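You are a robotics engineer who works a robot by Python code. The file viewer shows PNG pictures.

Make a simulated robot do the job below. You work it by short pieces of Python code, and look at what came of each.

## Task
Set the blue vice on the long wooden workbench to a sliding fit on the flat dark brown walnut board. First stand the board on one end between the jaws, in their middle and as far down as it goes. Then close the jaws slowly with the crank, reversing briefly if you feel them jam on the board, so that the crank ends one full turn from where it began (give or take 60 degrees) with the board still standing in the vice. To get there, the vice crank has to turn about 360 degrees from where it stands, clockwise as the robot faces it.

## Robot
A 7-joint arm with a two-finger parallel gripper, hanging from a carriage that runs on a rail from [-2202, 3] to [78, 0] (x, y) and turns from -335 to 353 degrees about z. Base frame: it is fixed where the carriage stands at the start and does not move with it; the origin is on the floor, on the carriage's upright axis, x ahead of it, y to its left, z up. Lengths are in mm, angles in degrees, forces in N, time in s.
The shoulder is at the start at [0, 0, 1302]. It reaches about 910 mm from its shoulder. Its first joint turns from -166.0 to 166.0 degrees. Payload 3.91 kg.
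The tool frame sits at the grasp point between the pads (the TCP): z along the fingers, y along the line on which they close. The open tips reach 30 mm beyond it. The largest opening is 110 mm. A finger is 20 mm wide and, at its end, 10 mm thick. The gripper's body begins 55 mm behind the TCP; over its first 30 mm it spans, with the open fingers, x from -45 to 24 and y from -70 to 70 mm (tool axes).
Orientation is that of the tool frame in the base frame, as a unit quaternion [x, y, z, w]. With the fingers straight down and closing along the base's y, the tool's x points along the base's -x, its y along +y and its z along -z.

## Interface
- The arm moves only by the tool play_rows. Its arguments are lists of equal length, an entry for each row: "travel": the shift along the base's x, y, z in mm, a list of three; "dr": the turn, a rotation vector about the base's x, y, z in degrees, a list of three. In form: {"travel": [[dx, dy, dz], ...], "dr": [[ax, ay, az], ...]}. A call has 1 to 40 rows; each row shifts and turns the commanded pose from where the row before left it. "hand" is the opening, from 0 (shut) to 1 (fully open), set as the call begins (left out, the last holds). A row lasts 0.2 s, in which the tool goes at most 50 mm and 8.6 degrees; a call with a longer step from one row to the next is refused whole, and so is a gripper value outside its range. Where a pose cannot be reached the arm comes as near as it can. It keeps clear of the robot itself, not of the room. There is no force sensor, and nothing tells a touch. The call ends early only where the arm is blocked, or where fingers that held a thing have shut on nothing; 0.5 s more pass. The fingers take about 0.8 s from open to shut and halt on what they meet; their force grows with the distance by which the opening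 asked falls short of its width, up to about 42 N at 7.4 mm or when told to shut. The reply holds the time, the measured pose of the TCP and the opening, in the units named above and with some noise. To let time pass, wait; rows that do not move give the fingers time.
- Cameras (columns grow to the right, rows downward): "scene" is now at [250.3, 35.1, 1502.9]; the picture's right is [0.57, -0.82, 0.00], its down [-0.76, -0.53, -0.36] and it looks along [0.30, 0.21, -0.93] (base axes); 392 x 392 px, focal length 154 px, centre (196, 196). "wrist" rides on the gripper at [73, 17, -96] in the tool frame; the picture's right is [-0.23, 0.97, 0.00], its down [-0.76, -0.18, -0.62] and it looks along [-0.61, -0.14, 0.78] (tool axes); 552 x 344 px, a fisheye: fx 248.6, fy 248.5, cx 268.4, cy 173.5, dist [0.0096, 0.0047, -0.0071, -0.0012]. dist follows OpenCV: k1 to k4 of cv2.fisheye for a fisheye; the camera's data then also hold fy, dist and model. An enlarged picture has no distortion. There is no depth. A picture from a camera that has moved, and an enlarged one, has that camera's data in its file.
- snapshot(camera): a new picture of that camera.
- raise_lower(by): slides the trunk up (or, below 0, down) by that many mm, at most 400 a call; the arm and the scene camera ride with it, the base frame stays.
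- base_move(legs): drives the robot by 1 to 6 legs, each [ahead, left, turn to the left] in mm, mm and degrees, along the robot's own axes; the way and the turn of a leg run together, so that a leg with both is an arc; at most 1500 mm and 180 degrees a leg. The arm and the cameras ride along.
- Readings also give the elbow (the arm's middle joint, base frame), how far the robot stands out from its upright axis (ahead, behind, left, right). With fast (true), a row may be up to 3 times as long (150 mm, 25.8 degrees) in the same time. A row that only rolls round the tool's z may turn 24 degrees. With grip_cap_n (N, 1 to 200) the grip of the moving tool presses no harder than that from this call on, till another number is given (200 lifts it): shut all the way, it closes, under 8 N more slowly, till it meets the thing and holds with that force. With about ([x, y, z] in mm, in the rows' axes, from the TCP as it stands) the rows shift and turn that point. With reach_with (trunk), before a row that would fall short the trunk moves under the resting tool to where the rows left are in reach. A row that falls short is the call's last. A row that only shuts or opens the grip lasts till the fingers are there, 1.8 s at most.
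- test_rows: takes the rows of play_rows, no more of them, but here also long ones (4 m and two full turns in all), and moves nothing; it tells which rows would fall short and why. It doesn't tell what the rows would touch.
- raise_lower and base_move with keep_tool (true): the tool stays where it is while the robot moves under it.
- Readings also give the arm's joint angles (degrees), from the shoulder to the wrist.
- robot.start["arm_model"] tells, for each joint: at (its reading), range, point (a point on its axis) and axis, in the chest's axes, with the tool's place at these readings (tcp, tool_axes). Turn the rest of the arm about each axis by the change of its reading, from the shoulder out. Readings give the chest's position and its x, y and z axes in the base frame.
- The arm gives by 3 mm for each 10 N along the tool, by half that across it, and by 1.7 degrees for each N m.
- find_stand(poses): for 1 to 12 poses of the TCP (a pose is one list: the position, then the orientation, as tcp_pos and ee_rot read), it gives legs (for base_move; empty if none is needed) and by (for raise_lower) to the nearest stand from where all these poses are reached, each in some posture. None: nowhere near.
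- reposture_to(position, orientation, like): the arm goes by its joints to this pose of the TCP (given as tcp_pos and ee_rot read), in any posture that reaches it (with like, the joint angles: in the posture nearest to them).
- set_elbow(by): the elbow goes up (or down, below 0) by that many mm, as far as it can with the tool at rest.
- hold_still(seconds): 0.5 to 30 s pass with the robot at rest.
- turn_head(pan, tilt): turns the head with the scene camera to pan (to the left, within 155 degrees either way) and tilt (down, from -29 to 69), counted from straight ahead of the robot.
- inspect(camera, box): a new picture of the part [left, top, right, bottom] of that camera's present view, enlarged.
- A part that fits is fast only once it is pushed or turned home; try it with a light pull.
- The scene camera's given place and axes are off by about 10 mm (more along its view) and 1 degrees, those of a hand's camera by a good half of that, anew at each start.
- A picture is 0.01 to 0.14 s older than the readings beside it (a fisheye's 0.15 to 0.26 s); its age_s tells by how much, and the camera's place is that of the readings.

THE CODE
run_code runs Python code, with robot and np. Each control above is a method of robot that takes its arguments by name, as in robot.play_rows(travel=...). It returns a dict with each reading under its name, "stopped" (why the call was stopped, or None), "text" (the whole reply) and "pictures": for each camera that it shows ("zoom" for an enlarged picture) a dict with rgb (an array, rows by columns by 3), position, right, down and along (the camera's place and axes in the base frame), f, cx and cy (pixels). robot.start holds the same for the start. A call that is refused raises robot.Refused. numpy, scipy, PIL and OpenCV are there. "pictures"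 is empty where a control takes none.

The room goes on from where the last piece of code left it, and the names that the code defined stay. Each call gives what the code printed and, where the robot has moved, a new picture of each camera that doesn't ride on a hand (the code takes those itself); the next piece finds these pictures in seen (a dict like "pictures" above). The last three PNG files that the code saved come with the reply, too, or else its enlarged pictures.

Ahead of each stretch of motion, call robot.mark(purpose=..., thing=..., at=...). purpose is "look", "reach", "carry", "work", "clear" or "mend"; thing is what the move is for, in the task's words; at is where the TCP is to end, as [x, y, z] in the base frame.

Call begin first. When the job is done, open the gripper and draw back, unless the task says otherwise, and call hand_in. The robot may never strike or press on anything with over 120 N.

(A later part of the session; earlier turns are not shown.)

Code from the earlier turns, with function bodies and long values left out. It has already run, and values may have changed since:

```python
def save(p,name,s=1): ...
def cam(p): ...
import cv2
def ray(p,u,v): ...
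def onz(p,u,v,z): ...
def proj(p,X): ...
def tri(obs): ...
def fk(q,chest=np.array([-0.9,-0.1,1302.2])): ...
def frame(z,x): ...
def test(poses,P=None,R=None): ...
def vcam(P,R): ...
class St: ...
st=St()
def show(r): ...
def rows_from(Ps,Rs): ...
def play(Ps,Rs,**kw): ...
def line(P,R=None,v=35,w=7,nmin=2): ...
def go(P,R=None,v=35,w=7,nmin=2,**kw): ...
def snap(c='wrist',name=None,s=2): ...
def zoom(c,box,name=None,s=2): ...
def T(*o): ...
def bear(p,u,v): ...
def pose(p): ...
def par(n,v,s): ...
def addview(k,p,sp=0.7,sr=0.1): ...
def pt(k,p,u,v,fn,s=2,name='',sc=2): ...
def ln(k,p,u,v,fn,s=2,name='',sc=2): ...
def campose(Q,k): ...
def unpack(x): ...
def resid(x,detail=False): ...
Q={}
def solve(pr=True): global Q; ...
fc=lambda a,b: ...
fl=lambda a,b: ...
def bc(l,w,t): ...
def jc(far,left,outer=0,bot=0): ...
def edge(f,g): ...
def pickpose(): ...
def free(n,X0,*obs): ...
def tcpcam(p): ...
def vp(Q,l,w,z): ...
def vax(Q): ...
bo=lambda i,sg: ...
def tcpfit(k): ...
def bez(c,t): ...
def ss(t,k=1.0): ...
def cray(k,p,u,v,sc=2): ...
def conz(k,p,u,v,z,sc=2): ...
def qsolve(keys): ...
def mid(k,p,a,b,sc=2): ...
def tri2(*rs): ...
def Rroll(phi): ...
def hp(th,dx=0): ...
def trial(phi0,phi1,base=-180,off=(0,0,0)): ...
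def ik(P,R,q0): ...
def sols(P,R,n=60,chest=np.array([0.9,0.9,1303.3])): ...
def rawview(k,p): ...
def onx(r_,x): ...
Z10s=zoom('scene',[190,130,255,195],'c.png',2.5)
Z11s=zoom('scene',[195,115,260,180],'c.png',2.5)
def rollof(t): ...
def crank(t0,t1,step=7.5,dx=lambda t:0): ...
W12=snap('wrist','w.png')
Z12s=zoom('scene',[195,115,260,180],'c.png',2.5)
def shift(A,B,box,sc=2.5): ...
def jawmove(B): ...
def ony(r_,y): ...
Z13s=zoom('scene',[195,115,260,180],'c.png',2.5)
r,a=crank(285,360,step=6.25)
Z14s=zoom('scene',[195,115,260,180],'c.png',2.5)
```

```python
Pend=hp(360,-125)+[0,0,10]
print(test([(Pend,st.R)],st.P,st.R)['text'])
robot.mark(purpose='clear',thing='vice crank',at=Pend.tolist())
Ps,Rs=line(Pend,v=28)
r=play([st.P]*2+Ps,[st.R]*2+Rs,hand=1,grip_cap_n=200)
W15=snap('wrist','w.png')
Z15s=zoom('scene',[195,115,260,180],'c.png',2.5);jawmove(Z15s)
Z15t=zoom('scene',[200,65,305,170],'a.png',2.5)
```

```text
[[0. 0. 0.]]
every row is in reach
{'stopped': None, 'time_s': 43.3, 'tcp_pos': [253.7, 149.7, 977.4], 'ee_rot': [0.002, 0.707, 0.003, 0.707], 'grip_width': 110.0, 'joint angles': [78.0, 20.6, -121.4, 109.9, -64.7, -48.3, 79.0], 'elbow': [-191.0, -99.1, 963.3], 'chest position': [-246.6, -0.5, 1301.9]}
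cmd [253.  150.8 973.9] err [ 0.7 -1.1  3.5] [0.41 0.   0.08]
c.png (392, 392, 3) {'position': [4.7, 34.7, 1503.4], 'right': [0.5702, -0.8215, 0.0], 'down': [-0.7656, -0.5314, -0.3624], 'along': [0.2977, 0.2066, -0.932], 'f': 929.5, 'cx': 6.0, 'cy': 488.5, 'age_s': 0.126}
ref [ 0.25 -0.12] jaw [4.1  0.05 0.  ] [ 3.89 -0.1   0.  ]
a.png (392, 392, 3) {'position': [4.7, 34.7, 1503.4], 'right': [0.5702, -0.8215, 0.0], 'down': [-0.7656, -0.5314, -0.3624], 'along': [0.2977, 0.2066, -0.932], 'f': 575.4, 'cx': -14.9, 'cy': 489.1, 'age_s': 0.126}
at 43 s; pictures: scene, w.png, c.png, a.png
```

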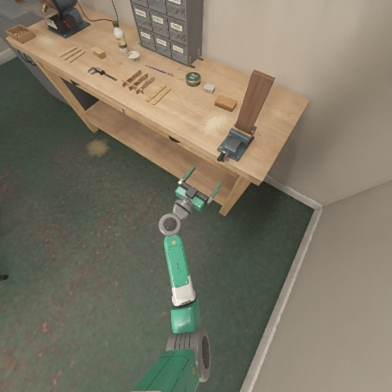

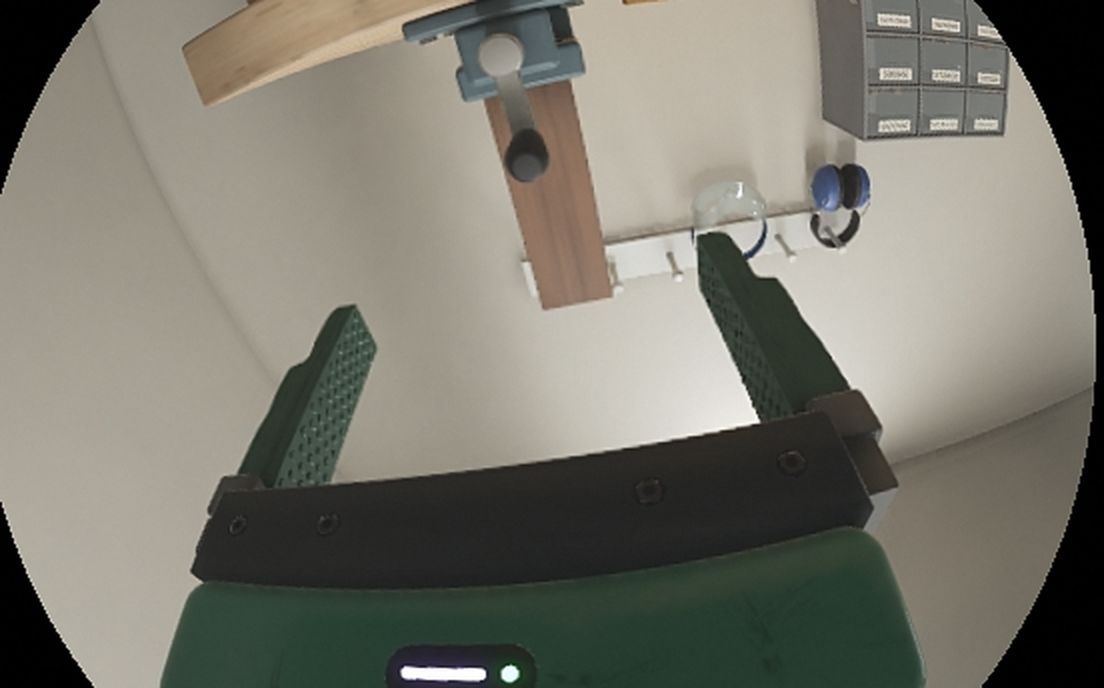

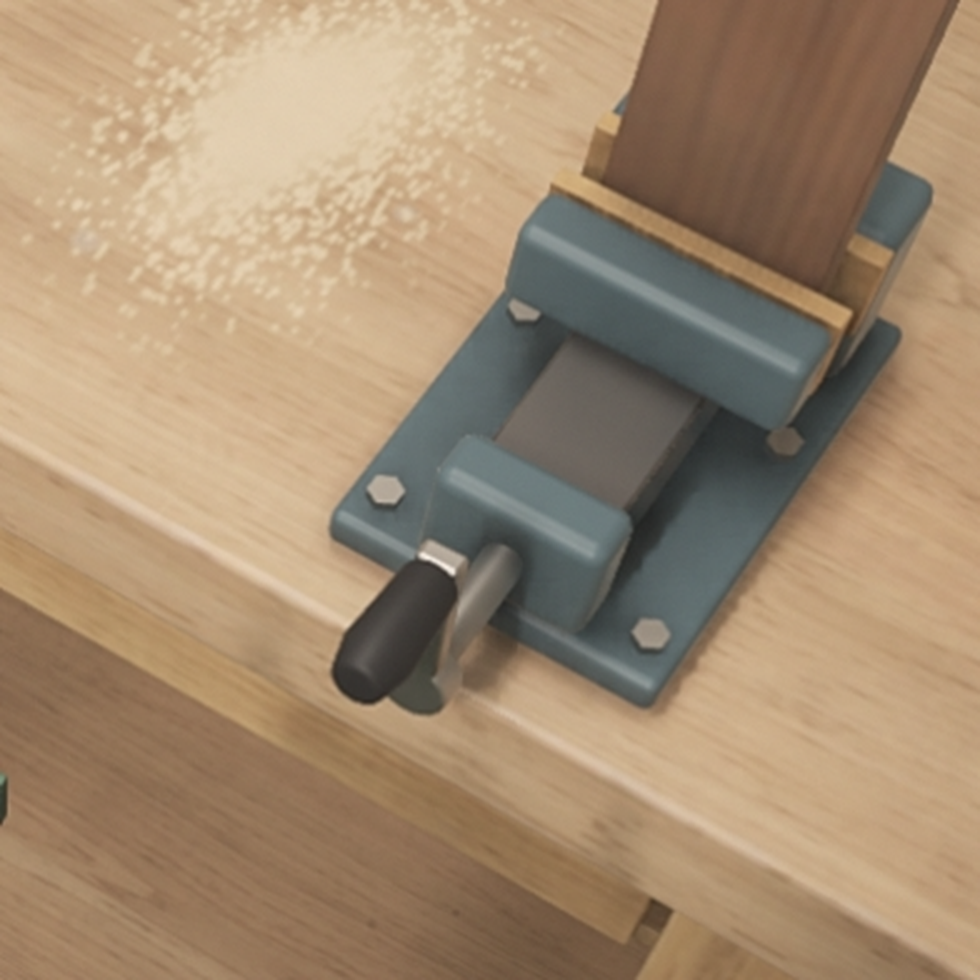

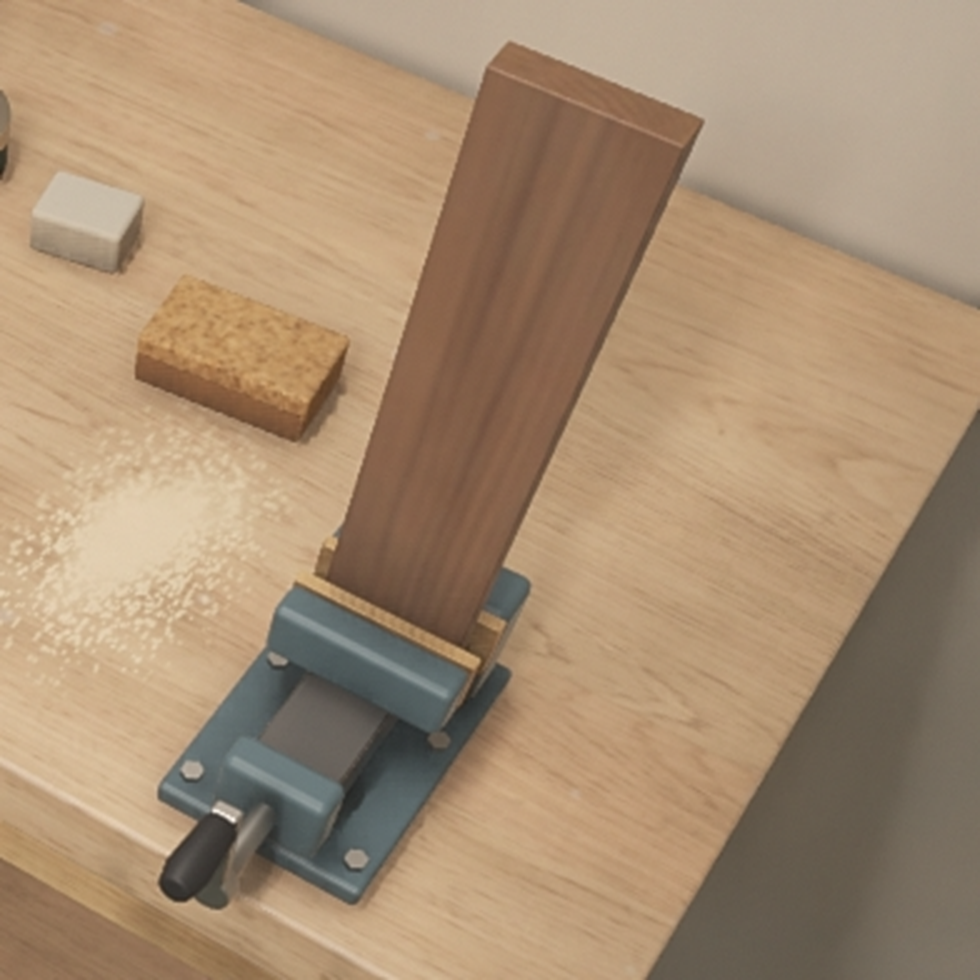

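```python
Z15a=zoom('wrist',[212,0,308,96],'a.png');rawview(15,W15)
h=onx(cray(15,W15,526,166),374.1);c=onx(cray(15,W15,501,54),414.5);print(h,c,360+np.degrees(np.arctan2(-(h[1]-c[1]),h[2]-c[2])))
print('board top',onx(cray(15,W15,543,310),580),onx(cray(15,W15,613,297),580),'expected z',Q['slide'][1]+Q['board'][3])
```

```text
a.png (552, 552, 3) {'position': [158.1, 168.9, 904.6], 'right': [0.0022, 0.9721, 0.2345], 'down': [-0.6231, -0.1821, 0.7607], 'along': [0.7821, -0.1478, 0.6053], 'f': 1042.8, 'cx': 320.0, 'cy': 887.8, 'age_s': 0.202}
[374.1  152.9  964.02] [414.5  151.53 913.59] 358.44054025517374
board top [ 580.    112.97 1181.2 ] [ 580.    186.81 1181.63] expected z 1182.4094339923968
at 43 s; pictures: a.png
```

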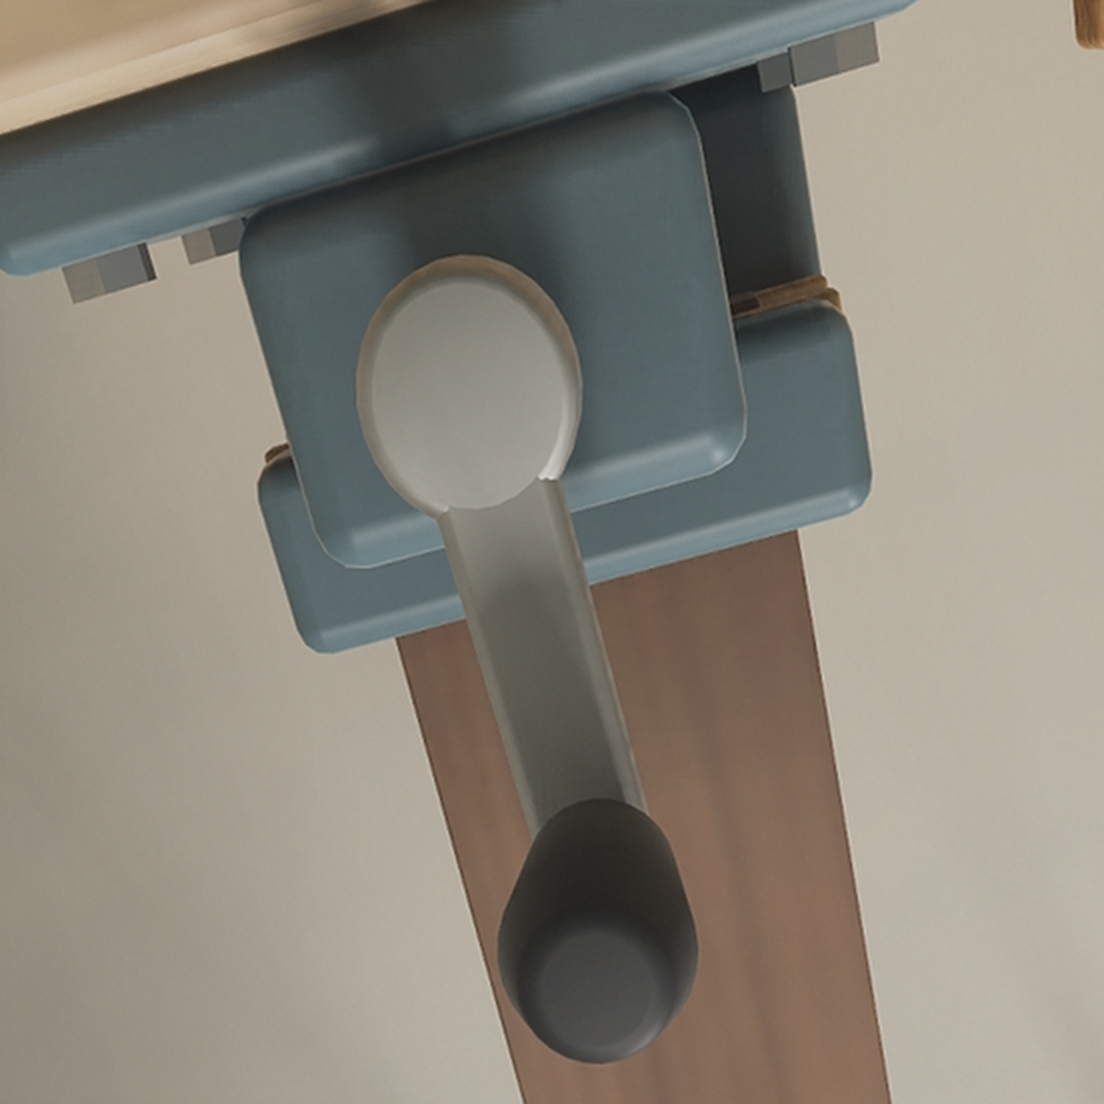

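Request:
hand_in()

```text
Handed in.
```

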